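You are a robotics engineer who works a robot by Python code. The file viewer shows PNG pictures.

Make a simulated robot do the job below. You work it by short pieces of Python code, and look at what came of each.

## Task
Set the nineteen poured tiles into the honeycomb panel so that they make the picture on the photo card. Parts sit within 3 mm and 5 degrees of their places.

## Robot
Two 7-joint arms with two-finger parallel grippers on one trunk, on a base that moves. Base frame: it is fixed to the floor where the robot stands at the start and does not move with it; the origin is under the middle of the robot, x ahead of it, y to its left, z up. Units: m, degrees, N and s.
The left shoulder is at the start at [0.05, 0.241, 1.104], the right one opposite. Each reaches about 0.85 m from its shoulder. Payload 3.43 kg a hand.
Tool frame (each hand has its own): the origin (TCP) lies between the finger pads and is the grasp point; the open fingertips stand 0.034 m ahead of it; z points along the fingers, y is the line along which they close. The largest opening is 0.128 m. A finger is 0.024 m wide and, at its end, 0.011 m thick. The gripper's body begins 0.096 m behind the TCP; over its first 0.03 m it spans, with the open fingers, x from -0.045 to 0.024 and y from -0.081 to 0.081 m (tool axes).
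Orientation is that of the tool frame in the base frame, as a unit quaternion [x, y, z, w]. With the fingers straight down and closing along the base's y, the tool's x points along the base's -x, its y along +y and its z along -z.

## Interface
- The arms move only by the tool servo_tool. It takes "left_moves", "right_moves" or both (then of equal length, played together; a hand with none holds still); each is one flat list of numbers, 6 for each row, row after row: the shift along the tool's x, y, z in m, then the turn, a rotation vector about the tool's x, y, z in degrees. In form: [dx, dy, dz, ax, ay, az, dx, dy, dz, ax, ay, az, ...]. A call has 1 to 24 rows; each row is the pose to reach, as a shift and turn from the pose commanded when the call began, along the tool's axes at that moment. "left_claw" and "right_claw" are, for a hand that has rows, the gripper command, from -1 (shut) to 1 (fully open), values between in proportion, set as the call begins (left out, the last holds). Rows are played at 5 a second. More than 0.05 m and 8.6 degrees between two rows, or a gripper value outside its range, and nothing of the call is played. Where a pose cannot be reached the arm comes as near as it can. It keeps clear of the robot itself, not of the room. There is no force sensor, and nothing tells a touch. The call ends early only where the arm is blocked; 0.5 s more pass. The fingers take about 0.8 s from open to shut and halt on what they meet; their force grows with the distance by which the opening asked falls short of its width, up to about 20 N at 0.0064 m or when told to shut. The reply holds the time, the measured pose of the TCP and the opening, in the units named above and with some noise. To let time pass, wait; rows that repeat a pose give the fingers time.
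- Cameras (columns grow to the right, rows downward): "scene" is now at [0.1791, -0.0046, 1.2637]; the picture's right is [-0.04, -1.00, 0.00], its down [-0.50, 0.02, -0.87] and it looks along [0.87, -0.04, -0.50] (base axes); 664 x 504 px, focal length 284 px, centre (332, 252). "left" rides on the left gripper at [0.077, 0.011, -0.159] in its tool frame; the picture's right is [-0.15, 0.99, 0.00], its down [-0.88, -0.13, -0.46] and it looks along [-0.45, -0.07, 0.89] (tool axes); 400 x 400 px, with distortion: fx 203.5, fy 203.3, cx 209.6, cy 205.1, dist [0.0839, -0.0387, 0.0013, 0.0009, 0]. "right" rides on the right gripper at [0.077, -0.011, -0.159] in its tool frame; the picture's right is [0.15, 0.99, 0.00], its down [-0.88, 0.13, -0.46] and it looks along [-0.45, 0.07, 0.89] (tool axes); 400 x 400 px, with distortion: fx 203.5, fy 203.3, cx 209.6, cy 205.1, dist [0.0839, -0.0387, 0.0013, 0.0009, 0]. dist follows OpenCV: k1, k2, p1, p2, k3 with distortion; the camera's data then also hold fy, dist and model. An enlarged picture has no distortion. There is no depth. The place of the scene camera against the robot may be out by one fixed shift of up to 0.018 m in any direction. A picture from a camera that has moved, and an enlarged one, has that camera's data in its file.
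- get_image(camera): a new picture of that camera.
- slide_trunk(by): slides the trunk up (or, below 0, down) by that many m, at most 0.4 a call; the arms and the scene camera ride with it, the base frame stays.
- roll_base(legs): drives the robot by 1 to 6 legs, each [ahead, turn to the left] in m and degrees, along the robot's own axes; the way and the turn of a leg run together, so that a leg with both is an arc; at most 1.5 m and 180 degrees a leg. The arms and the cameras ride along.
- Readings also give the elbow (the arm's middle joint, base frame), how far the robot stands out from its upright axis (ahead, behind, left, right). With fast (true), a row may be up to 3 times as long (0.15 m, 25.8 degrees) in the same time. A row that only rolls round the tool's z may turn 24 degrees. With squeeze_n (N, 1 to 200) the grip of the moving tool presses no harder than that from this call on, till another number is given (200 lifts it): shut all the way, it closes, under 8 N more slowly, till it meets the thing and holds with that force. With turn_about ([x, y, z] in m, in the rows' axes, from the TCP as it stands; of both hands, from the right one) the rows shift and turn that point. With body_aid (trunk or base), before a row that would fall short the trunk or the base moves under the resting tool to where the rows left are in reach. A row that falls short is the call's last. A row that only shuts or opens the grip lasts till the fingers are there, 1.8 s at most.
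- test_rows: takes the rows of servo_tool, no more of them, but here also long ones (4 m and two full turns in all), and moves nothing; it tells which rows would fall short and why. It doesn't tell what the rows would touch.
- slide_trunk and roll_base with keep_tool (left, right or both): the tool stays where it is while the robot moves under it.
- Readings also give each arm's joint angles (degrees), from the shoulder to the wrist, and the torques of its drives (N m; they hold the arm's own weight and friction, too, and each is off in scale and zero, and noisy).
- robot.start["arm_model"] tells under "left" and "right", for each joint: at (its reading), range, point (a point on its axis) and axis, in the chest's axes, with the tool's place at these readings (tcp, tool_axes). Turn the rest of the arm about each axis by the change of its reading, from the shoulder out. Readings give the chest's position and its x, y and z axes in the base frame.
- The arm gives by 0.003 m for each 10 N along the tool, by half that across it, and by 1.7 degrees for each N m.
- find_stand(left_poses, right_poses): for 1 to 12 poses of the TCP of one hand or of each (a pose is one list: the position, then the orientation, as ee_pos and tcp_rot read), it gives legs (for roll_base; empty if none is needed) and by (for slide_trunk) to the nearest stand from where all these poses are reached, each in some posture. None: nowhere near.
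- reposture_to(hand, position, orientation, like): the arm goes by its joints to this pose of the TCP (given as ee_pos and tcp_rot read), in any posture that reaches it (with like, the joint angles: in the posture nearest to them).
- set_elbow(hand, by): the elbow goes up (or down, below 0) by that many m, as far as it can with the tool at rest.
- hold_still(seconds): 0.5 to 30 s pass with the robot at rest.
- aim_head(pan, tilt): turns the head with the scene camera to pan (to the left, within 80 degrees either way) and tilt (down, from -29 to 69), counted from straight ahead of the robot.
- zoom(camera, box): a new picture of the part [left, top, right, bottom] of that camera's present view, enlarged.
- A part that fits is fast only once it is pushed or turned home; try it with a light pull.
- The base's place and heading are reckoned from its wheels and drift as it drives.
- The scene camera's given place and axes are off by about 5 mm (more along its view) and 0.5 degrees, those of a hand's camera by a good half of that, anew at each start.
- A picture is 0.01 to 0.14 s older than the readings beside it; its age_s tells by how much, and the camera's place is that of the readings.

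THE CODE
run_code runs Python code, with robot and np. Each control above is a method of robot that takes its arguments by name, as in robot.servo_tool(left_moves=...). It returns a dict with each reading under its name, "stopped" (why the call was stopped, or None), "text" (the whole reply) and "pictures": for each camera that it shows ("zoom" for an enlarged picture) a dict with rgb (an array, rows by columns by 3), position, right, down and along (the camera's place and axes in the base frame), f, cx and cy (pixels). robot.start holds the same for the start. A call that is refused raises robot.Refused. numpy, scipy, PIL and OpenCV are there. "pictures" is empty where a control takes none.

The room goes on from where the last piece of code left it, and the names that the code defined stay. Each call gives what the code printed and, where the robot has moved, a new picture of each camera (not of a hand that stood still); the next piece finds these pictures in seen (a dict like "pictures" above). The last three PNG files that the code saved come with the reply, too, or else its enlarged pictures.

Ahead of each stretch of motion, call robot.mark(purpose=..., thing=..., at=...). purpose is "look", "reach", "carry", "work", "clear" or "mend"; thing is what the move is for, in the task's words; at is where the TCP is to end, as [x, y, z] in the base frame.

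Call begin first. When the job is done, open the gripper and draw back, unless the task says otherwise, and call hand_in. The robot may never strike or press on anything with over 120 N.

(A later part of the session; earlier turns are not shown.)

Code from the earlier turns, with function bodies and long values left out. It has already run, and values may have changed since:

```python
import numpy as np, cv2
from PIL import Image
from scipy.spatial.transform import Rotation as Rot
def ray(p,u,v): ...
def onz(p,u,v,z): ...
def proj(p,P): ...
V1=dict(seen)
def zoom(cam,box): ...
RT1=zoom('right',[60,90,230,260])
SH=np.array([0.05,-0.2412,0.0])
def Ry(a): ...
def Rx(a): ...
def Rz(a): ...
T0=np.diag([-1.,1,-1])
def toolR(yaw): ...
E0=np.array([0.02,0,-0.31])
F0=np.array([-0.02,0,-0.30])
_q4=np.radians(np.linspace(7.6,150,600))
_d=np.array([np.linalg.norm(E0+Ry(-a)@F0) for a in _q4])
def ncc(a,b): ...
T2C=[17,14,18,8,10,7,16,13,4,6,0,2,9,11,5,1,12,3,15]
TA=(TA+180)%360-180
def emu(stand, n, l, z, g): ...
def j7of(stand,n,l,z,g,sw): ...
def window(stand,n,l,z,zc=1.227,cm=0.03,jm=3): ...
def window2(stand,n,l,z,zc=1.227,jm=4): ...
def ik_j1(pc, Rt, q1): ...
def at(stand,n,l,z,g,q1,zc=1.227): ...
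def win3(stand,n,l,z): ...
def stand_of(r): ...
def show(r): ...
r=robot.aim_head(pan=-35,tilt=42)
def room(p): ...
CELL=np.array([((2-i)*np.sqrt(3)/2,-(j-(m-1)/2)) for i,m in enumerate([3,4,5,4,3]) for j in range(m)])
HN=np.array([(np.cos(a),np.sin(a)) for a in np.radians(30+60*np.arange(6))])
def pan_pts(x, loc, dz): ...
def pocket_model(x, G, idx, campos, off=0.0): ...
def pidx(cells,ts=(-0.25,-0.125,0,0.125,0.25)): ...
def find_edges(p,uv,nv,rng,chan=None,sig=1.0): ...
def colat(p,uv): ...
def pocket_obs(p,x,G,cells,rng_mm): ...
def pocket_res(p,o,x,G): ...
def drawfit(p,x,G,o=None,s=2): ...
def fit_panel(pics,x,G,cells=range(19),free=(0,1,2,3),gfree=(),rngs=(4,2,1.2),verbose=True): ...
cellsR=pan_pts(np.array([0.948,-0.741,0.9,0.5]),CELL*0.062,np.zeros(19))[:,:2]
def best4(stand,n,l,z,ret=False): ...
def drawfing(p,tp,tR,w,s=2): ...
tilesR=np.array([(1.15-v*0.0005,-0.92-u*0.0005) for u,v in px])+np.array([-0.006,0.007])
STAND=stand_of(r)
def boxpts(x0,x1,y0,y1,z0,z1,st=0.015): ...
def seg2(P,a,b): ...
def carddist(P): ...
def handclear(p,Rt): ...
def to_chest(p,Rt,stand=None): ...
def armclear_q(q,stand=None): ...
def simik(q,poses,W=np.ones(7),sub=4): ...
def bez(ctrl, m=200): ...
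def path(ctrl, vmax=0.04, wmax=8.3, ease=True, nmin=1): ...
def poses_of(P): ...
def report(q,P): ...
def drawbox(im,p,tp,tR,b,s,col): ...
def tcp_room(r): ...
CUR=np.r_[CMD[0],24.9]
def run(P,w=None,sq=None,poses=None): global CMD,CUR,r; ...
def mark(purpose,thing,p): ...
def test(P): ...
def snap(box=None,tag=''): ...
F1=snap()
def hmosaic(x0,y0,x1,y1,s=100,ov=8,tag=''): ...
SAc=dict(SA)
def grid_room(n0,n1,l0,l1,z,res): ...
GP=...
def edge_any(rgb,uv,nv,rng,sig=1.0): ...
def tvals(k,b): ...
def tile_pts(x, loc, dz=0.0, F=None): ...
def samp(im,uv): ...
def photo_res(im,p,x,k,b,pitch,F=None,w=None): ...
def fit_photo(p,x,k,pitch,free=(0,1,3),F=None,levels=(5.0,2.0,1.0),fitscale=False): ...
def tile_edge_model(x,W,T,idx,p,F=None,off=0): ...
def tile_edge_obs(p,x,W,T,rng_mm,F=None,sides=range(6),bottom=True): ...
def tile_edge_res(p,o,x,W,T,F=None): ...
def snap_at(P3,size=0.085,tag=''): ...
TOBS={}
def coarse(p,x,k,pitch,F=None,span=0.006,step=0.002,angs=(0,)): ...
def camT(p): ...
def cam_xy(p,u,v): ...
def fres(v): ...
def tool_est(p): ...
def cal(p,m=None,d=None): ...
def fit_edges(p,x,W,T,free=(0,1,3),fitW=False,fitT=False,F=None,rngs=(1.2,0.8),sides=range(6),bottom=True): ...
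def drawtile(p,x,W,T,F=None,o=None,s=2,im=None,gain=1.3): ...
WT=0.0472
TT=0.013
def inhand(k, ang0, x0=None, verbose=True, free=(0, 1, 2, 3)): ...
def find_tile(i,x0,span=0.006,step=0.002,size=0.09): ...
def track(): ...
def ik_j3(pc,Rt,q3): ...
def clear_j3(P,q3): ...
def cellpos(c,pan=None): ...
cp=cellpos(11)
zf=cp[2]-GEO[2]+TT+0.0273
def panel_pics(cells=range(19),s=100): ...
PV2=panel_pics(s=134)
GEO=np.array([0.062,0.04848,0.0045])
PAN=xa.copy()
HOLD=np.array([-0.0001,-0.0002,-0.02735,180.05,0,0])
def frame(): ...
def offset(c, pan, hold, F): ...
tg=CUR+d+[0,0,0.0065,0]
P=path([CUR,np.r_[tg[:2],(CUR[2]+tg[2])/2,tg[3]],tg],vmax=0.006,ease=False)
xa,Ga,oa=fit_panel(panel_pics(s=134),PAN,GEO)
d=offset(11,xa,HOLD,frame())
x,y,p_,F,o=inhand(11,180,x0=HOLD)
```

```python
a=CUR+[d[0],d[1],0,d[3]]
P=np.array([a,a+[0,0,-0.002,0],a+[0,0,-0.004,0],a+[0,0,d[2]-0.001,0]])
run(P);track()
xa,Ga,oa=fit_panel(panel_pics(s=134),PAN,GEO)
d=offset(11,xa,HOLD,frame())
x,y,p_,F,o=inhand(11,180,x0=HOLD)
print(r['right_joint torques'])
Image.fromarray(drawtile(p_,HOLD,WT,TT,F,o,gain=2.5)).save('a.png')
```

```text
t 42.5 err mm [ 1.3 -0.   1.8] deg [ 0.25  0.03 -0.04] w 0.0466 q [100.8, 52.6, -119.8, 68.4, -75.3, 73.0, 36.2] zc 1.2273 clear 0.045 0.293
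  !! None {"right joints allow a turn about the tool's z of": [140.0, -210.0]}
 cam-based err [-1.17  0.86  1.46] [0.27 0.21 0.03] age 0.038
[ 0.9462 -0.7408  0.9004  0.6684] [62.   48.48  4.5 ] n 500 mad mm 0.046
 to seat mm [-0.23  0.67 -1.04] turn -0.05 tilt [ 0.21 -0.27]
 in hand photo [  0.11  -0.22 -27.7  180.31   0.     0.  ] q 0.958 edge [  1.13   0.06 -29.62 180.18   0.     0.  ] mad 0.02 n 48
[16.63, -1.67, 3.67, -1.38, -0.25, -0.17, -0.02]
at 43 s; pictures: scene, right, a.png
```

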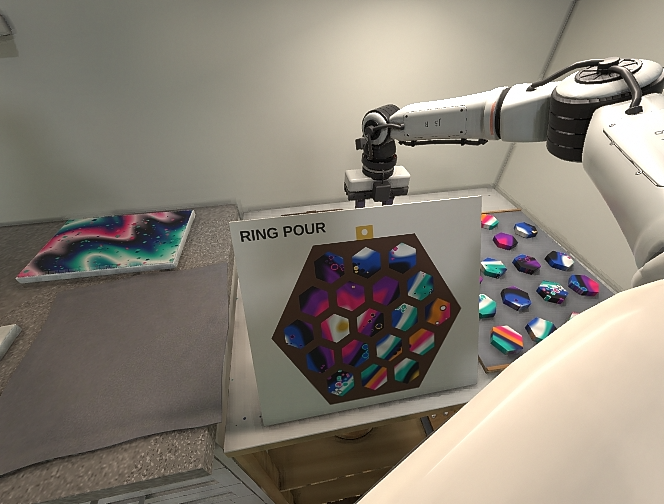

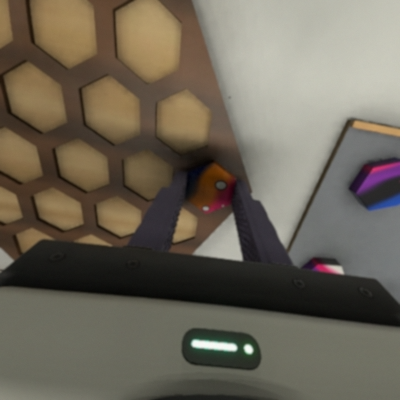

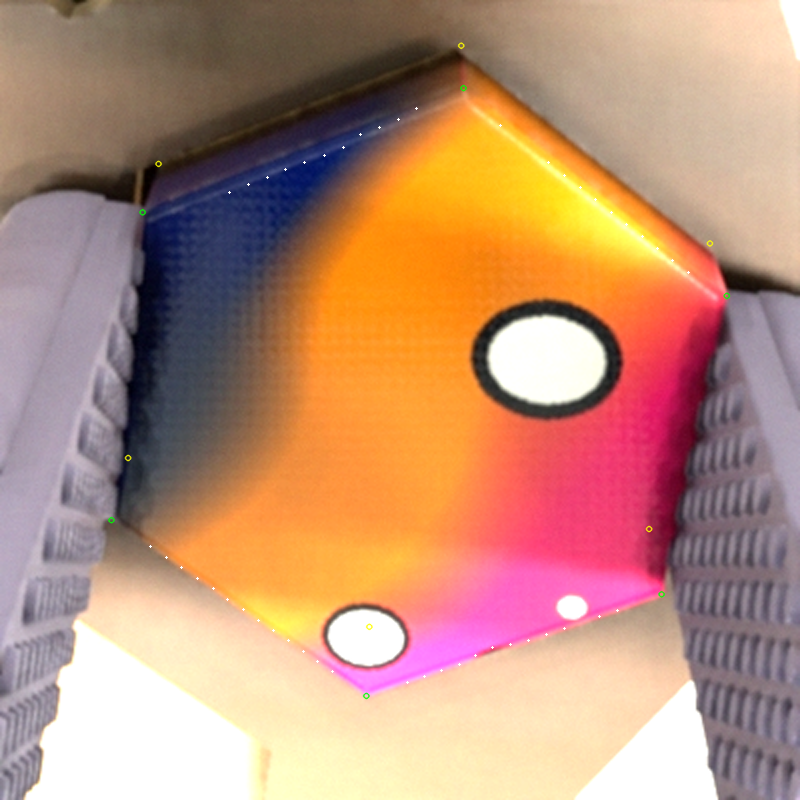

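```python
mark('work','orange and pink tile',CUR+[0,0,-0.002,0])
P=np.array([CUR+[0,0.0004,-0.002,0]]*2)
run(P);track()
xa,Ga,oa=fit_panel(panel_pics(s=134),PAN,GEO)
d=offset(11,xa,HOLD,frame())
x,y,p_,F,o=inhand(11,180,x0=HOLD)
print(r['right_joint torques'])
```

```text
t 43.0 err mm [ 1.2 -0.4  3.7] deg [ 0.22 -0.07 -0.04] w 0.0466 q [100.7, 52.5, -119.7, 68.3, -75.4, 73.0, 36.2] zc 1.2276 clear 0.044 0.293
  !! None {"right joints allow a turn about the tool's z of": [140.0, -210.0]}
 cam-based err [-1.29  0.5   3.44] [0.22 0.12 0.04] age 0.037
[ 0.9461 -0.7408  0.9006  0.6714] [62.   48.48  4.5 ] n 490 mad mm 0.05
 to seat mm [-0.24  0.62 -0.91] turn -0.06 tilt [ 0.12 -0.22]
 in hand photo [  0.12  -0.21 -27.69 180.32   0.     0.  ] q 0.956 edge [  1.06   0.02 -29.48 180.14   0.     0.  ] mad 0.02 n 48
[14.65, -1.81, 2.8, -1.24, 0.05, -0.1, -0.1]
at 43 s; pictures: scene, 217_zoom.png, 218_zoom.png, 222_zoom.png
```

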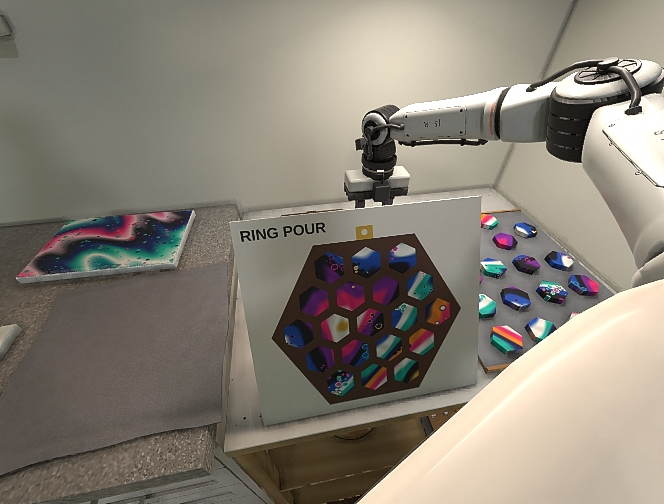

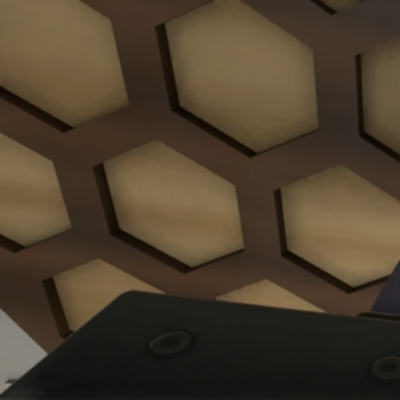

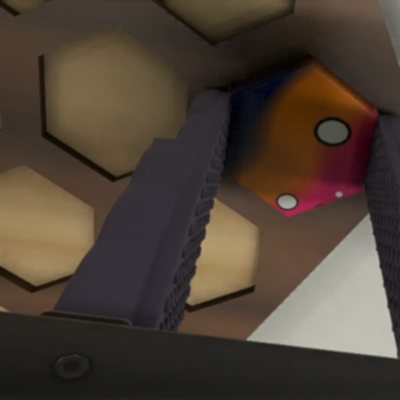

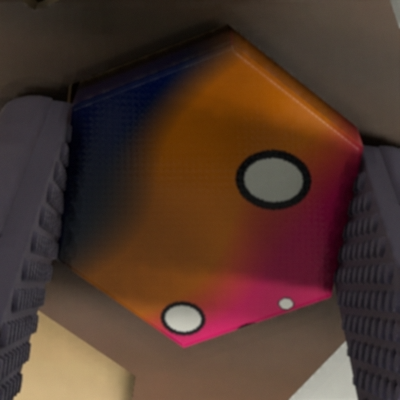

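```python
mark('work','orange and pink tile',CUR+[0,0,0.0055,0])
P=np.array([CUR+[0,0,0.003,0],CUR+[0,0,0.0055,0],CUR+[0,0,0.0055,0]])
run(P);track()
xa,Ga,oa=fit_panel(panel_pics(s=134),PAN,GEO)
d=offset(11,xa,HOLD,frame())
x,y,p_,F,o=inhand(11,180,x0=HOLD)
print(r['right_joint torques'])
Image.fromarray(drawtile(p_,HOLD,WT,TT,F,o,gain=2.5)).save('a.png')
```

```text
t 43.7 err mm [-0.7  1.3 -0.6] deg [0.15 0.07 0.21] w 0.0466 q [101.1, 52.8, -119.7, 68.9, -75.5, 73.3, 36.4] zc 1.2274 clear 0.046 0.291
  !! None {"right joints allow a turn about the tool's z of": [140.0, -210.0]}
 cam-based err [-2.51  1.17 -0.76] [0.28 0.05 0.12] age 0.035
[ 0.9458 -0.7403  0.8998  0.7502] [62.   48.48  4.5 ] n 501 mad mm 0.037
 to seat mm [ 0.85  0.42 -2.98] turn -0.06 tilt [ 0.05 -0.28]
 in hand photo [  0.12  -0.22 -27.7  180.32   0.     0.  ] q 0.956 edge [  1.11   0.04 -29.6  180.09   0.     0.  ] mad 0.02 n 47
[18.68, -1.06, 3.91, -1.71, -0.04, 0.12, -0.04]
at 44 s; pictures: scene, a.png
```

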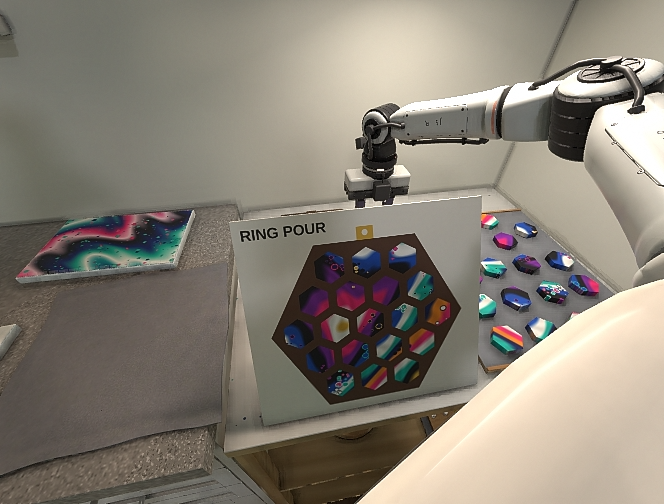

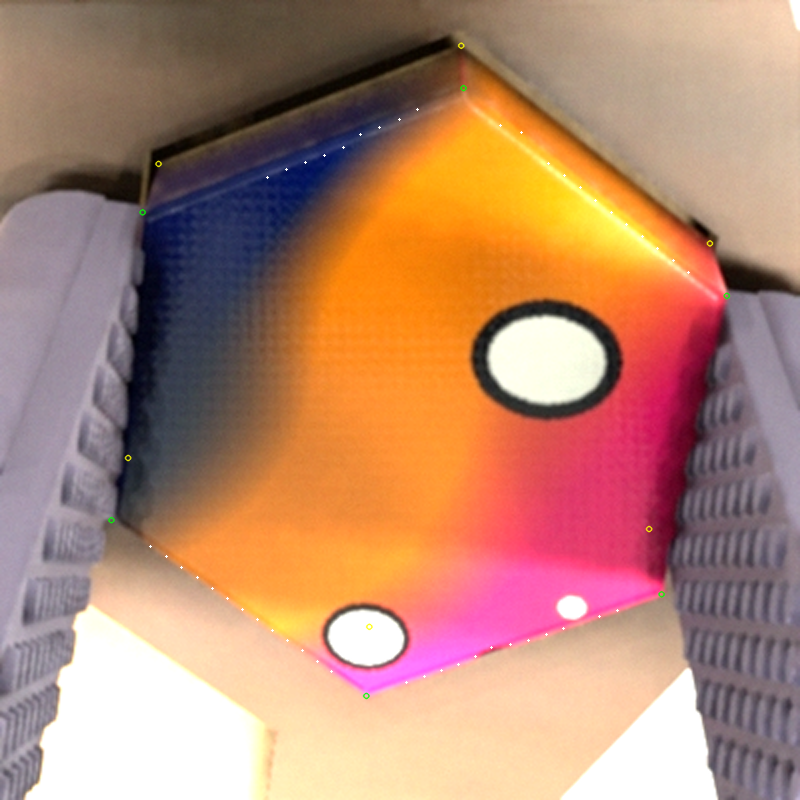

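```python
a=CUR+[0.0002,0.0003,0,0]
mark('work','orange and pink tile',a+[0,0,-0.008,0])
P=np.array([a+[0,0,-0.002,0],a+[0,0,-0.005,0],a+[0,0,-0.008,0],a+[0,0,-0.008,0]])
run(P);track()
xa,Ga,oa=fit_panel(panel_pics(s=134),PAN,GEO,gfree=(1,2))
x,y,p_,F,o=inhand(11,180,x0=HOLD)
d=offset(11,xa,HOLD,frame());d=offset(11,xa,x,frame())
print(r['right_joint torques'])
Image.fromarray(drawtile(p_,HOLD,WT,TT,F,o,gain=2.5)).save('a.png')
```

```text
t 44.6 err mm [-0.1  0.   5. ] deg [ 0.11 -0.04  0.07] w 0.0464 q [100.5, 52.5, -119.6, 68.5, -75.6, 72.9, 36.4] zc 1.2277 clear 0.043 0.293
  !! None {"right joints allow a turn about the tool's z of": [140.0, -210.0]}
 cam-based err [-1.58  0.44  4.96] [ 0.28 -0.08  0.07] age 0.032
[ 0.9467 -0.7409  0.9004  0.7837] [62.     48.4842  4.5408] n 489 mad mm 0.035
 in hand photo [  0.14  -0.21 -26.76 180.3    0.     0.  ] q 0.957 edge [  1.12   0.03 -28.64 180.07   0.     0.  ] mad 0.02 n 48
 to seat mm [ 0.63  0.28 -0.07] turn 0.02 tilt [-0.08 -0.28]
 to seat mm [ 0.87  0.27 -0.66] turn -0.24 tilt [-0.08 -0.28]
[12.65, -1.02, 2.6, -0.39, 0.11, -0.49, -0.03]
at 45 s; pictures: scene, a.png
```

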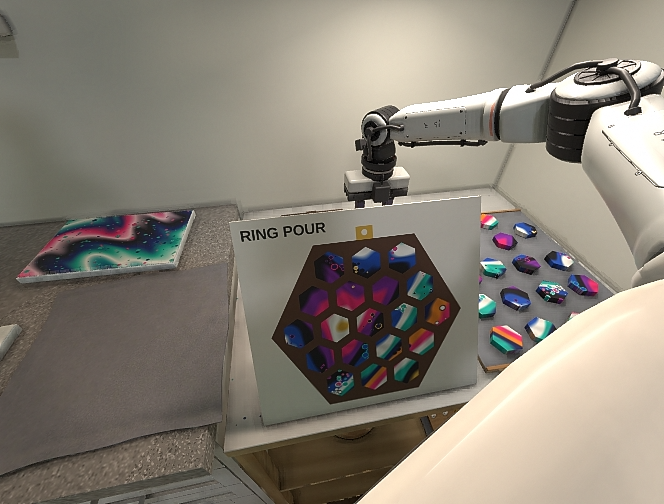

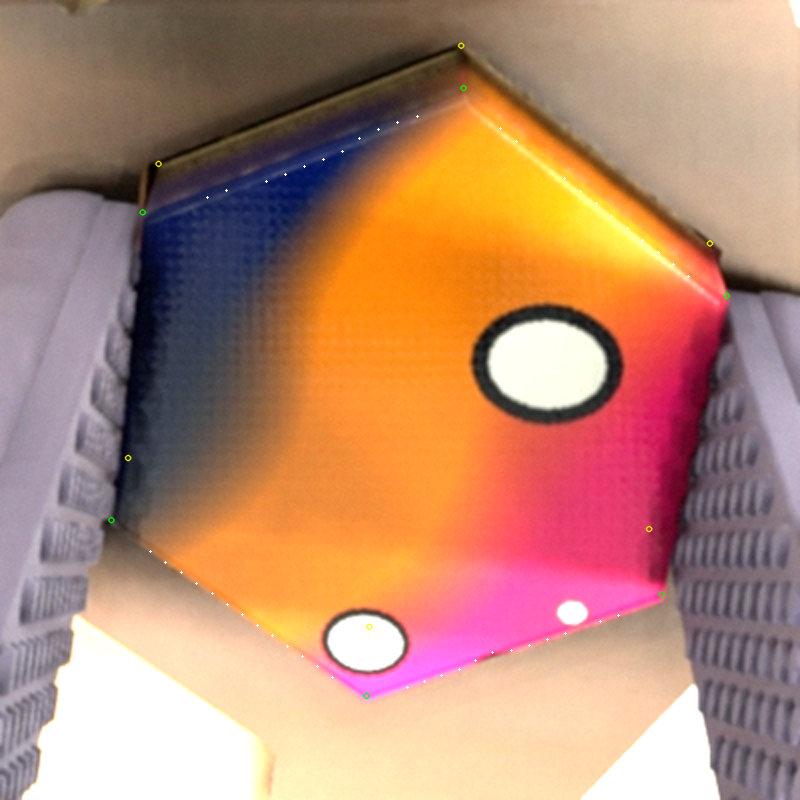

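```python
mark('clear','orange and pink tile',CUR+[0,0,0.004,0])
run(np.array([CUR+[0,0,0.004,0]]*3),w=0.053)
x,y,p_,F,o=inhand(11,180,x0=HOLD)
PLACED={11};LEFT=set(range(19))-{13}
TP={i:(TOBS[i][-1][1].copy() if i in TOBS else np.r_[tilesR[i]+[-0.006,0],0.9017,TA[i]]) for i in range(19)}
for i in TP: TP[i][2]=0.9017
SEAT=0.0091
def nb(c,k):
    out=0
    for s_ in (1,-1):
        d_=CELL[c]+s_*np.array([np.cos(np.radians(60*k+90)),np.sin(np.radians(60*k+90))]);j=np.linalg.norm(CELL-d_,axis=1)
        if j.min()<0.1: out|=1<<int(j.argmin())
    return out
def hexdist(P,x):
    Q=(P-x[:2])@Rz(np.radians(x[3]))[:2,:2];return (Q@HN.T).max(1)-WT/2
def fingerclear(i,g,w,left):
    a=np.array([(x_,s_*y_) for x_ in (-.012,0,.012) for y_ in (w/2,w/2+.011) for s_ in (1,-1)])@Rz(np.radians(g))[:2,:2].T+TP[i][:2]
    return min([hexdist(a,TP[j]).min() for j in left if j!=i]+[0.05])
def options(i,stand):
    c=T2C[i];a=at(stand,*TP[i][:2],0.93,0,106);b=None
    for q1 in (104,100,96,92):
        b=b or at(stand,*cellpos(c)[:2],0.938,0,q1)
    out=[]
    if a is None:
        for q1 in (100,94,88,82): a=a or at(stand,*TP[i][:2],0.93,0,q1)
    if a is None or b is None: return out
    for k in range(6):
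        gp=TP[i][3]+60*k;gl=PAN[3]+60*k
        ja=(a[0][6]-gp+180)%360-180;jb=(b[0][6]-gl+180)%360-180
        ca=min(handclear(np.r_[TP[i][:2],z],toolR(gp))[0] for z in (0.929,0.95,0.97));cb=min(handclear(np.r_[cellpos(c)[:2],z],toolR(gl))[0] for z in (0.935,0.95,0.97))
        # yaw unwrapped so that joint 7 stays in its range
        ua=(a[0][6]+(0 if a[0][6]<0 else -360))-ja;ub=(b[0][6]+(0 if b[0][6]<0 else -360))-jb
        out.append(dict(i=i,k=k,ja=ja,jb=jb,ca=ca,cb=cb,ga=ua,gb=ub))
    return out
OPT={i:options(i,STAND) for i in LEFT}
for i in sorted(LEFT):
    print('%2d>%2d'%(i,T2C[i]),''.join(' |%4d %4d %2d %2d f%2d'%(o['ga'],o['gb'],min(99,o['ca']*1e3),min(99,o['cb']*1e3),1e3*fingerclear(i,o['ga'],0.066,LEFT))+('*' if max(abs(o['ja']),abs(o['jb']))>155 else ' ') for o in OPT[i]))
```

```text
t 45.8 err mm [-1.1  0.4  0.3] deg [ 0.11 -0.04  0.07] w 0.0555 q [100.6, 52.7, -119.6, 68.7, -75.7, 72.8, 36.5] zc 1.2271 clear 0.044 0.292
  !! None {"right joints allow a turn about the tool's z of": [140.0, -210.0]}
 in hand photo [ -0.13  -0.39 -25.38 180.22   0.     0.  ] q 0.966 edge [  0.89  -0.17 -27.38 179.97   0.     0.  ] mad 0.03 n 47
 0>17  |-273    0 41  5 f12  |-213   60 12 27 f10* |-153 -239 12 27 f 6  | -93 -179 32 61 f12  | -33 -119 12 27 f10  |  27  -59 14 27 f 6*
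 1>14  |  -9    0 88 58 f 1  |-309 -299 89 78 f16* |-249 -239 91 78 f 9  |-189 -179 88 99 f 1  |-129 -119 61 78 f16  | -69  -59 89 78 f 9 
 2>18  | -54    0 99  6 f23  |-354   60 99 27 f11* |-294 -239 99 27 f10  |-234 -179 99 62 f23  |-174 -119 99 27 f11  |-114  -59 99 27 f10 
 3> 8  |-306    0 99 99 f20  |-246 -299 99 99 f23* |-186 -239 99 99 f12  |-126 -179 99 99 f20  | -66 -119 99 99 f23  |-366  -59 99 99 f12*
 4>10  | -33    0 21 99 f15  |  26 -299  5 99 f 8* |-273 -239 35 99 f 0  |-213 -179  4 99 f15  |-153 -119  8 99 f 8  | -93  -59  0 99 f 0 
 5> 7  |-322    0 77 99 f13* |-262 -299 99 99 f10  |-202 -239 78 99 f10  |-142 -179 89 99 f13  | -82 -119 59 99 f10  | -22  -59 86 99 f10 
 6>16  |-237    0 99  4 f16  |-177   60 99 26 f 7* |-117 -239 99 26 f11  | -57 -179 99 61 f16  |   2 -119 99 26 f 7* |-297  -59 99 26 f11 
 7>13  |-164    0 99 58 f 9  |-104 -299 99 77 f 3* | -44 -239 99 77 f19  |-344 -179 99 99 f 9* |-284 -119 99 77 f 3  |-224  -59 99 77 f19 
 8> 4  |-177    0 35 99 f 2* |-117 -299 45 99 f 2  | -57 -239 11 99 f-7  |   2 -179 47 99 f 2  |-297 -119 35 99 f 2  |-237  -59 73 99 f-7 
 9> 6  | -63    0 81 99 f15* |  -3 -299 99 99 f 2* |-303 -239 99 99 f11  |-243 -179 99 99 f15  |-183 -119 99 99 f 2  |-123  -59 99 99 f11 
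10> 0 
11> 2 
12> 9  | -84    0 75 99 f-8  | -24 -299 40 99 f11* |-324 -239 72 99 f20* |-264 -179 65 99 f-8  |-204 -119 99 99 f11  |-144  -59 68 99 f20 
14> 5  |  -7    0 99 99 f17* |-307 -299 99 99 f13  |-247 -239 99 99 f10  |-187 -179 99 99 f17  |-127 -119 99 99 f13  | -67  -59 99 99 f10 
15> 1 
16>12  |-246    0 99 57 f31  |-186 -299 99 84 f12* |-126 -239 99 77 f25  | -66 -179 99 99 f31  |  -6 -119 99 80 f12* |-306  -59 99 77 f25 
17> 3 
18>15
at 46 s; pictures: scene, right, 256_zoom.png
```

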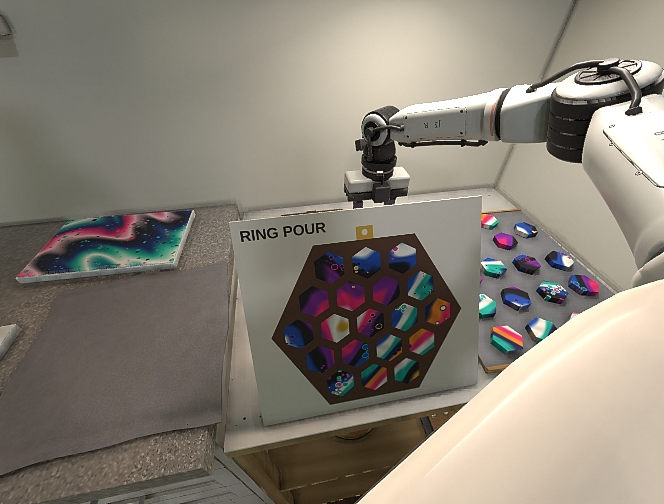

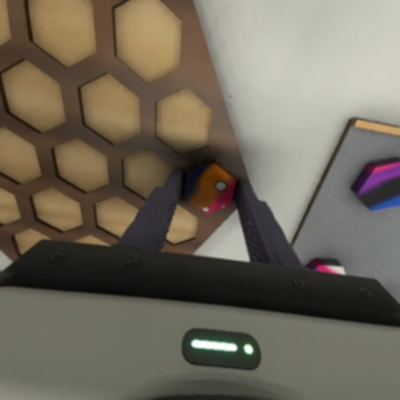

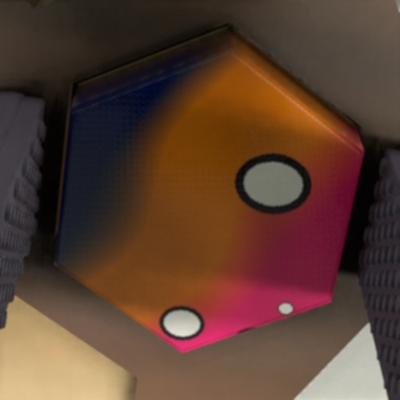

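```python
def order(tiles,OPT,g0,placed,left,beam=300):
    st=[(0,g0,frozenset(),[])];pm0=sum(1<<c for c in placed);fc={}
    for step in range(len(tiles)):
        nx={}
        for cost,g,done,seq in st:
            pm=pm0|sum(1<<T2C[i] for i in done)
            for i in tiles:
                if i in done: continue
                near=frozenset(j for j in left-done if np.linalg.norm(TP[j][:2]-TP[i][:2])<0.1)
                for o in OPT[i]:
                    if max(abs(o['ja']),abs(o['jb']))>152 or o['ca']<0.03 or o['cb']<0.05: continue
                    key=(i,o['k'],near)
                    if key not in fc: fc[key]=fingerclear(i,o['ga'],0.066,near)
                    if fc[key]<0.005: continue
                    nn=bin(nb(T2C[i],o['k'])&pm).count('1')
                    c=cost+max(60,abs(o['ga']-g))+max(60,abs(o['gb']-o['ga']))+60*nn*nn+3000*max(0,0.012-fc[key])+1000*max(0,0.06-o['ca'])+max(0,max(abs(o['ja']),abs(o['jb']))-130)*2
                    kk=(done|{i},round(o['gb']))
                    if kk not in nx or nx[kk][0]>c: nx[kk]=(c,o['gb'],done|{i},seq+[dict(o,nn=nn,fc=fc[key])])
        st=sorted(nx.values(),key=lambda s:s[0])[:beam]
    return st[0][3],st[0][0]
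SEQ,cst=order([0,1,2,3,4,6,7,9,12,16],OPT,-179.4,PLACED,LEFT,beam=1500)
print(cst)
for o in SEQ: print(o['i'],T2C[o['i']],'k',o['k'],'g %.0f>%.0f j7 %.0f>%.0f card %.3f %.3f finger %.3f nn %d'%(o['ga'],o['gb'],o['ja'],o['jb'],o['ca'],o['cb'],o['fc'],o['nn']))
```

```text
Traceback (most recent call last):
  File "code53", line 22, in <module>
    SEQ,cst=order([0,1,2,3,4,6,7,9,12,16],OPT,-179.4,PLACED,LEFT,beam=1500)
            ~~~~~^^^^^^^^^^^^^^^^^^^^^^^^^^^^^^^^^^^^^^^^^^^^^^^^^^^^^^^^^^
  File "code53", line 21, in order
    return st[0][3],st[0][0]
           ~~^^^
IndexError: list index out of range
at 46 s; pictures: none, as the robot has not moved
```

```python
SEQ,cst=order([0,1,2,3,6,7,9,12,16],OPT,-179.4,PLACED,LEFT,beam=1500)
print(cst)
for o in SEQ: print(o['i'],T2C[o['i']],'k',o['k'],'g %.0f>%.0f j7 %.0f>%.0f card %.3f %.3f finger %.3f nn %d'%(o['ga'],o['gb'],o['ja'],o['jb'],o['ca'],o['cb'],o['fc'],o['nn']))
```

```text
1503.1779929584554
7 13 k 5 g -225>-59 j7 36>-63 card 0.243 0.078 finger 0.019 nn 0
3 8 k 4 g -66>-119 j7 -125>-20 card 0.238 0.130 finger 0.033 nn 0
16 12 k 2 g -127>-239 j7 -47>117 card 0.181 0.077 finger 0.026 nn 0
9 6 k 3 g -244>-179 j7 83>17 card 0.142 0.222 finger 0.015 nn 0
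12 9 k 5 g -144>-59 j7 -4>-78 card 0.068 0.131 finger 0.021 nn 0
6 16 k 3 g -58>-179 j7 -116>70 card 0.156 0.061 finger 0.016 nn 0
1 14 k 4 g -129>-119 j7 -30>-6 card 0.061 0.078 finger 0.017 nn 0
0 17 k 3 g -93>-179 j7 -49>67 card 0.033 0.061 finger 0.012 nn 1
2 18 k 3 g -234>-179 j7 58>62 card 0.162 0.062 finger 0.050 nn 1
at 46 s; pictures: none, as the robot has not moved
```

```python
from scipy.optimize import minimize
def timed(C,vmax=0.046,wmax=8.4,v0=0.005,v1=0.004,gr=0.9,nmax=24):
    ds=np.linalg.norm(np.diff(C[:,:3],axis=0),axis=1);s=np.r_[0,np.cumsum(ds)];sm=(s[1:]+s[:-1])/2
    v=np.minimum(vmax,np.minimum(v0*0.7+gr*0.75*sm,v1*0.7+gr*0.7*(s[-1]-sm)))
    Sx=np.r_[0,np.cumsum(np.maximum(ds/v,np.abs(np.diff(C[:,3]))/wmax))];n=int(np.ceil(Sx[-1]))
    t=np.arange(1,n+1)/n*Sx[-1]
    return np.array([np.interp(t,Sx,C[:,k]) for k in range(4)]).T
def curve(a,b,vias,zt,yf=(0.33,0.67),up0=0.016,up1=0.008,m=300):
    a=np.array(a,float);b=np.array(b,float)
    ctrl=[a+[0,0,up0,0],np.r_[a[:2],zt,a[3]]]+[np.r_[v,zt,a[3]+f*(b[3]-a[3])] for v,f in zip(vias,yf)]+[np.r_[b[:2],zt,b[3]],b+[0,0,up1,0]]
    C=bez(ctrl,m);k=max(2,m//15)
    return np.vstack([np.linspace(a,C[0],k)[:-1],C,np.linspace(C[-1],b,k)[1:]])
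GPs=GP[GP[:,2]<-0.09][::2]
def hclear_many(C):
    c,s=np.cos(np.radians(C[:,3])),np.sin(np.radians(C[:,3]));X=-GPs[:,0];Y=GPs[:,1]
    Pq=np.stack([C[:,:1]+c[:,None]*X-s[:,None]*Y,C[:,1:2]+s[:,None]*X+c[:,None]*Y,C[:,2:3]-GPs[:,2]],-1)
    return carddist(Pq.reshape(-1,3)).reshape(len(C),-1).min(1)
def plan(a,b,zt=0.978,want=0.06,**kw):
    a=np.array(a,float);b=np.array(b,float);sh=np.array(STAND[:2])+(Rz(np.radians(STAND[2]))@SH)[:2]
    ce=hclear_many(np.array([a,b]));dmax=max(0.585,np.linalg.norm(a[:2]-sh),np.linalg.norm(b[:2]-sh))
    def mk(v,m): return curve(a,b,[v[:2],v[2:4]],zt,yf=np.clip(v[4:6],0,1),m=m,**kw)
    def cost(v):
        C=mk(v,40);h=hclear_many(C)
        lim=np.minimum(want,np.minimum(ce[0]-0.004+0.5*np.linalg.norm(C[:,:2]-a[:2],axis=1),ce[1]-0.004+0.5*np.linalg.norm(C[:,:2]-b[:2],axis=1)))
        ds=np.linalg.norm(np.diff(C[:,:3],axis=0),axis=1);dd=np.linalg.norm(C[:,:2]-sh,axis=1)
        return np.sqrt(ds**2+(np.diff(C[:,3])*0.046/8.4)**2).sum()+0.3*ds.sum()+8*np.maximum(0,lim-h).sum()+5*np.maximum(0,dd-dmax).sum()+5*np.maximum(0,0.255-dd).sum()
    v0=np.r_[a[:2]+(b-a)[:2]/3,a[:2]+2*(b-a)[:2]/3,1/3,2/3];best=None
    starts=[v0]
    if min(a[0],b[0])<0.86:
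        near,far=(np.array([0.80,-1.12]),np.array([0.92,-0.95]))
        starts.append(np.r_[near,far,1/3,2/3] if a[1]<b[1] else np.r_[far,near,1/3,2/3])
    for v in starts:
        s=minimize(cost,v,method='Nelder-Mead',options=dict(maxfev=500,xatol=2e-3,fatol=1e-3,initial_simplex=v+np.vstack([np.zeros(6),np.diag([.03]*4+[.15]*2)])))
        if best is None or s.fun<best.fun: best=s
    return timed(mk(best.x,400))
def check(P):
    print('rows',len(P),'hand-card min %.3f'%hclear_many(P).min(),'arm-card',[float(clear_j3(P,q3)) for q3 in (-105,-119)],test(P[:24]))
o_=SEQ[0];i=o_['i']
P=plan(CUR,np.r_[TP[i][:2],0.948,o_['ga']]);check(P);Q=report(r['right_joint angles'],P);print(np.c_[P,Q].round(3))
```

```text
rows 17 hand-card min 0.105 arm-card [0.032, 0.045] every row is in reach
rows 17 hand-card 0.105 hand-wall 0.028 arm-card 0.045 elbow-wall 0.120 jmargin [ 49.  28.  25.  51.  59.  15. 125.] q end [ 120.  119. -108.   82. -105.   96.   35.]
[[   0.949   -0.866    0.94  -179.358  100.757   51.674 -119.348   67.311  -75.312   73.621   35.952]
 [   0.949   -0.866    0.949 -179.358  101.798   51.875 -119.217   67.606  -75.27    74.689   36.034]
 [   0.946   -0.873    0.963 -180.102  103.947   53.511 -119.273   69.396  -75.601   76.366   36.935]
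 [   0.931   -0.9      0.974 -183.143  107.213   59.199 -120.177   74.847  -77.331   77.765   39.914]
 [   0.911   -0.939    0.977 -187.448  110.677   66.977 -121.348   81.011  -80.092   79.328   43.165]
 [   0.89    -0.978    0.978 -191.773  113.682   74.712 -122.091   85.767  -83.185   81.362   45.392]
 [   0.869   -1.016    0.978 -196.099  116.399   82.415 -122.063   89.237  -86.537   84.183   46.59 ]
 [   0.849   -1.055    0.978 -200.423  118.629   89.938 -120.987   91.477  -90.028   87.634   46.755]
 [   0.828   -1.094    0.978 -204.777  120.125   97.026 -118.797   92.68   -93.459   91.295   46.098]
 [   0.806   -1.132    0.978 -209.168  120.817  103.391 -115.725   92.719  -96.615   94.682   44.598]
 [   0.785   -1.171    0.978 -213.56   120.844  108.773 -112.206   91.561  -99.37    97.428   42.436]
 [   0.764   -1.209    0.977 -217.949  120.405  113.134 -108.778   89.19  -101.751   99.211   39.796]
 [   0.745   -1.244    0.973 -221.839  119.79   116.216 -106.316   86.032 -103.587   99.684   37.164]
 [   0.735   -1.263    0.966 -223.99   119.454  117.686 -105.673   83.799 -104.48    99.1     35.61 ]
 [   0.73    -1.27     0.958 -224.874  119.435  118.371 -106.387   82.679 -104.804   97.927   34.941]
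 [   0.73    -1.271    0.952 -224.911  119.588  118.562 -107.522   82.483 -104.811   96.861   34.891]
 [   0.73    -1.271    0.948 -224.911  119.683  118.649 -108.167   82.387 -104.808   96.271   34.876]]
at 46 s; pictures: scene
```

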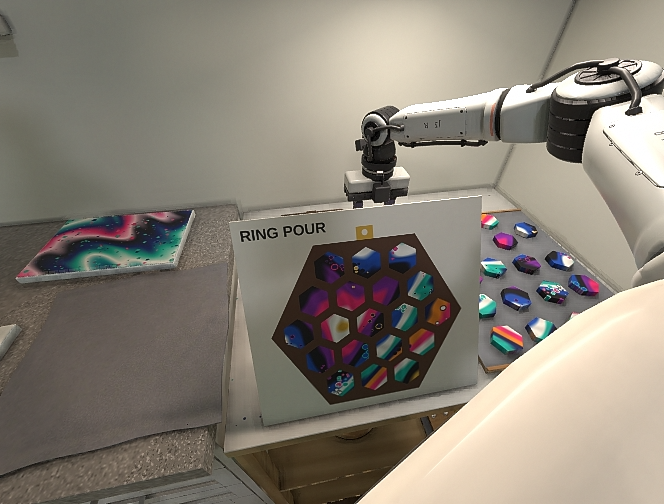

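```python
Rt1c=cal(room(RT1))
print('shelf FR',onz(Rt1c,79/3,127/3,0.882),onz(Rt1c,155/3,745/3,0.882),'tray',onz(Rt1c,145/3,230/3,0.889))
for z in (0,0.08,0.12): print(z,onz(Rt1c,610/3,90/3,z),onz(Rt1c,610/3,5/3,z),onz(Rt1c,655/3,5/3,z),onz(Rt1c,655/3,85/3,z))
W1=room(zoom('scene',[440,130,600,251]))
a=Image.fromarray(np.clip(RT1['rgb'][:90,160:260]*3.0,0,255).astype(np.uint8)).resize((800,720),Image.BICUBIC)
b=Image.fromarray(np.clip(V1['right']['rgb'][:130,60:205]*2.0,0,255).astype(np.uint8)).resize((803,720),Image.BICUBIC)
im=Image.new('RGB',(1603,720));im.paste(a,(0,0));im.paste(b,(800,0));im.save('a.png')
Image.fromarray(W1['rgb']).resize((1328,1004),Image.BICUBIC).save('b.png')
```

```text
shelf FR [ 0.566  -1.3443  0.882 ] [ 0.8178 -1.3427  0.882 ] tray [ 0.5969 -1.3204  0.889 ]
0 [ 0.5736 -1.3865  0.    ] [ 0.5056 -1.3889  0.    ] [ 0.4988 -1.3497  0.    ] [ 0.5625 -1.3466  0.    ]
0.08 [ 0.5688 -1.3653  0.08  ] [ 0.5045 -1.3676  0.08  ] [ 0.4981 -1.3306  0.08  ] [ 0.5583 -1.3276  0.08  ]
0.12 [ 0.5664 -1.3547  0.12  ] [ 0.5039 -1.357   0.12  ] [ 0.4977 -1.321   0.12  ] [ 0.5562 -1.3181  0.12  ]
at 46 s; pictures: a.png, b.png
```

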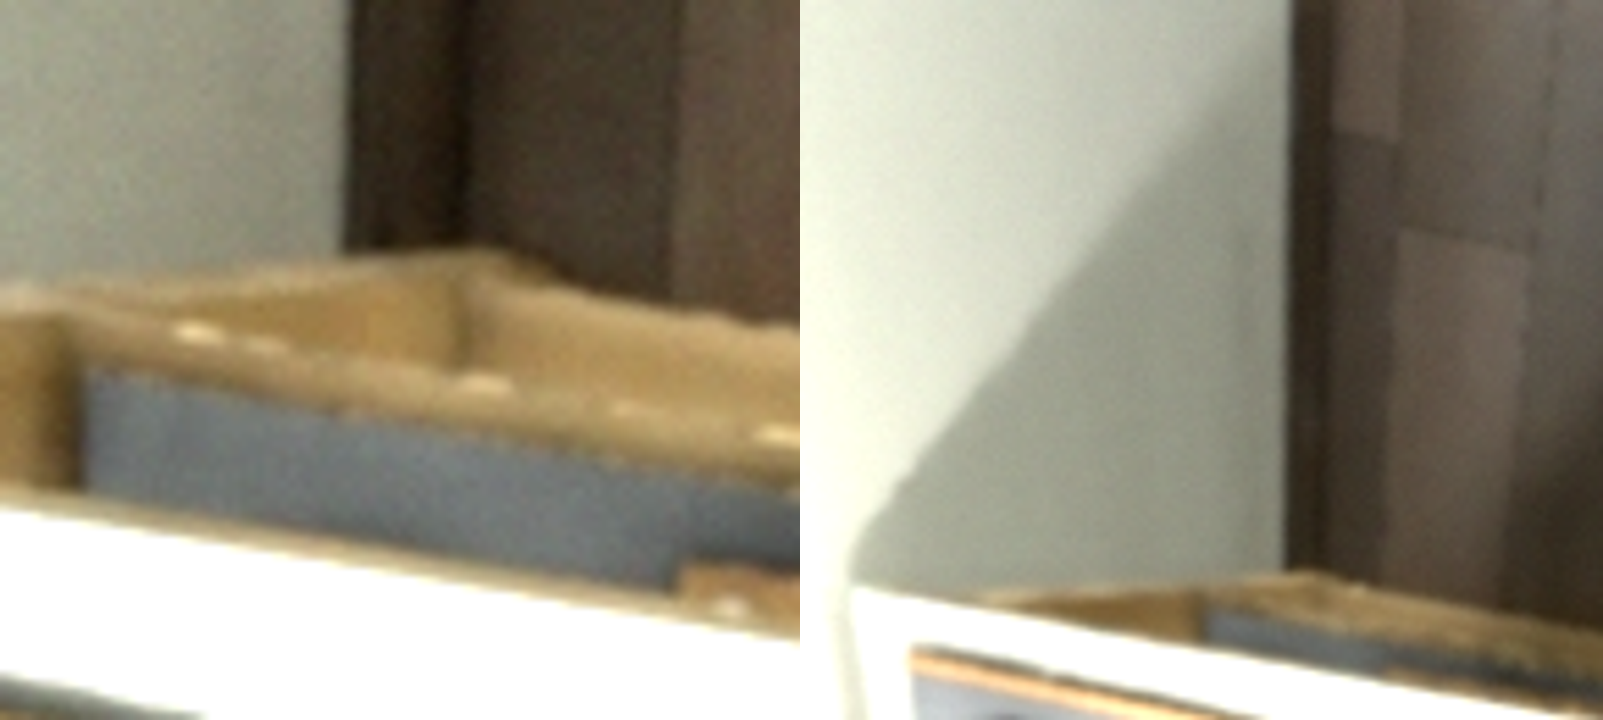

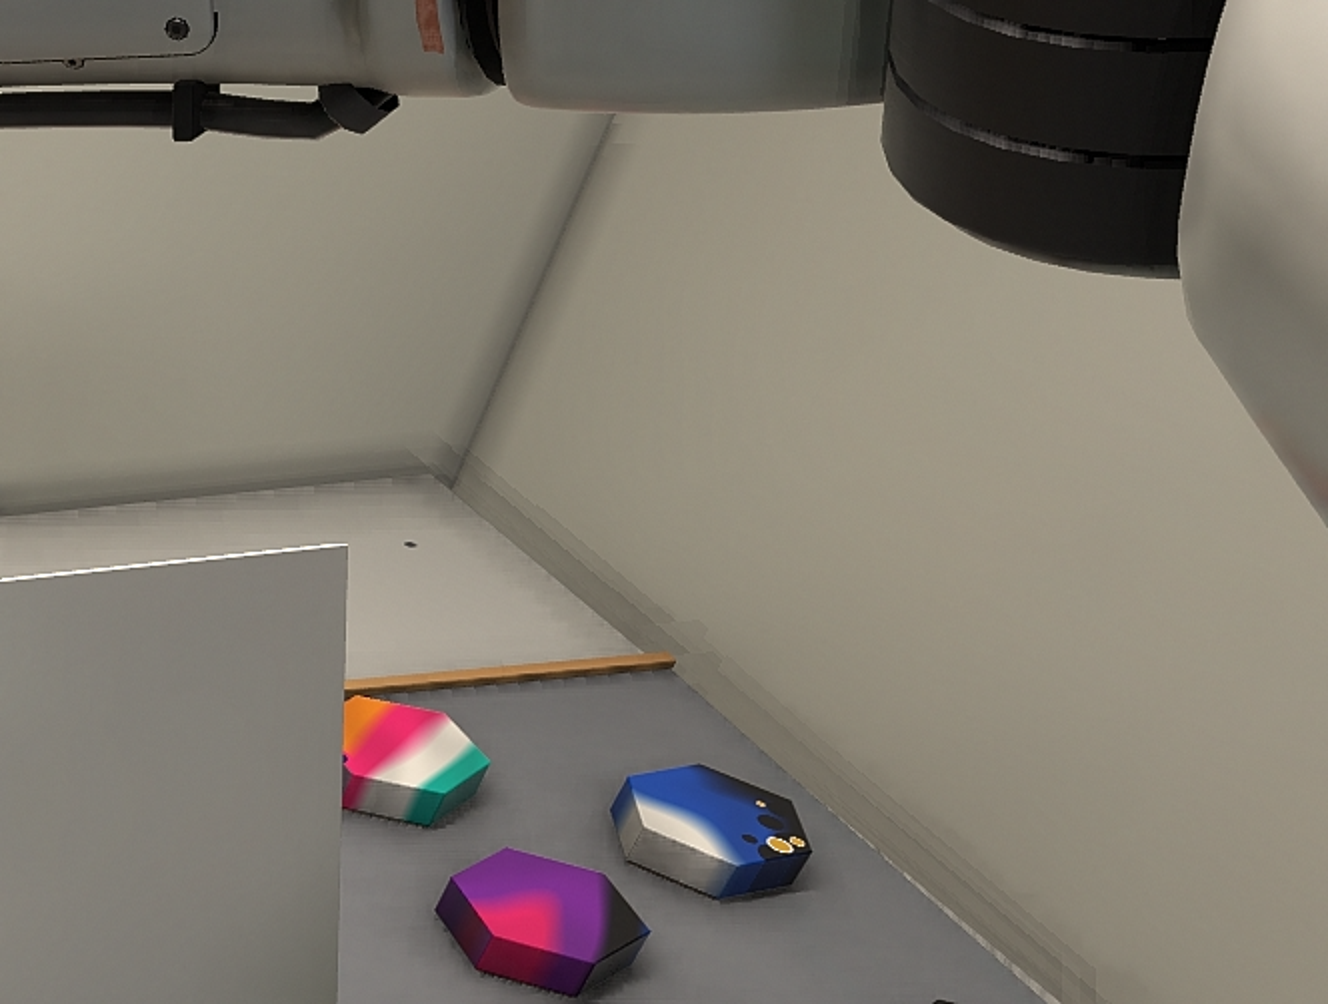

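```python
HZ=room(zoom('scene',[322,125,432,208]))
tp,tR=tool_est(cal(snap()))
HZc=dict(HZ);HZc['position']=HZ['position']-np.array([0,0,0.015])
im=cv2.resize(HZ['rgb'],None,fx=2,fy=2,interpolation=cv2.INTER_CUBIC)
drawbox(im,HZc,tp,tR,(-0.024,0.024,-0.066,0.066,-0.148,-0.1),2,(0,255,0))
Image.fromarray(im).save('a.png')
# widths from the earlier front view (camera side)
tp1,tR1=tool_est(cal(F1))
def toolpt(p,tp,tR,u,v,x):
    o=tR.T@(p['position']-tp);d=tR.T@ray(p,u,v);return o+d*(x-o[0])/d[0]
for uv in [(68,485),(458,492),(75,420),(478,425),(78,305),(497,337),(182,300),(353,322),(470,235),(365,182),(105,815),(285,822)]:
    print(uv,toolpt(SAc,tp1,tR1,uv[0]/2,uv[1]/2,0.022).round(4))
```

```text
(68, 485) [ 0.022   0.0617 -0.0993]
(458, 492) [ 0.022  -0.064  -0.0996]
(75, 420) [ 0.022   0.0614 -0.1187]
(478, 425) [ 0.022  -0.0643 -0.1192]
(78, 305) [ 0.022   0.0637 -0.1501]
(497, 337) [ 0.022  -0.0624 -0.1431]
(182, 300) [ 0.022   0.0327 -0.1517]
(353, 322) [ 0.022  -0.019  -0.1465]
(470, 235) [ 0.022  -0.0467 -0.1684]
(365, 182) [ 0.022  -0.0139 -0.1806]
(105, 815) [0.022  0.0353 0.0212]
(285, 822) [ 0.022  -0.0345  0.0214]
at 46 s; pictures: a.png
```

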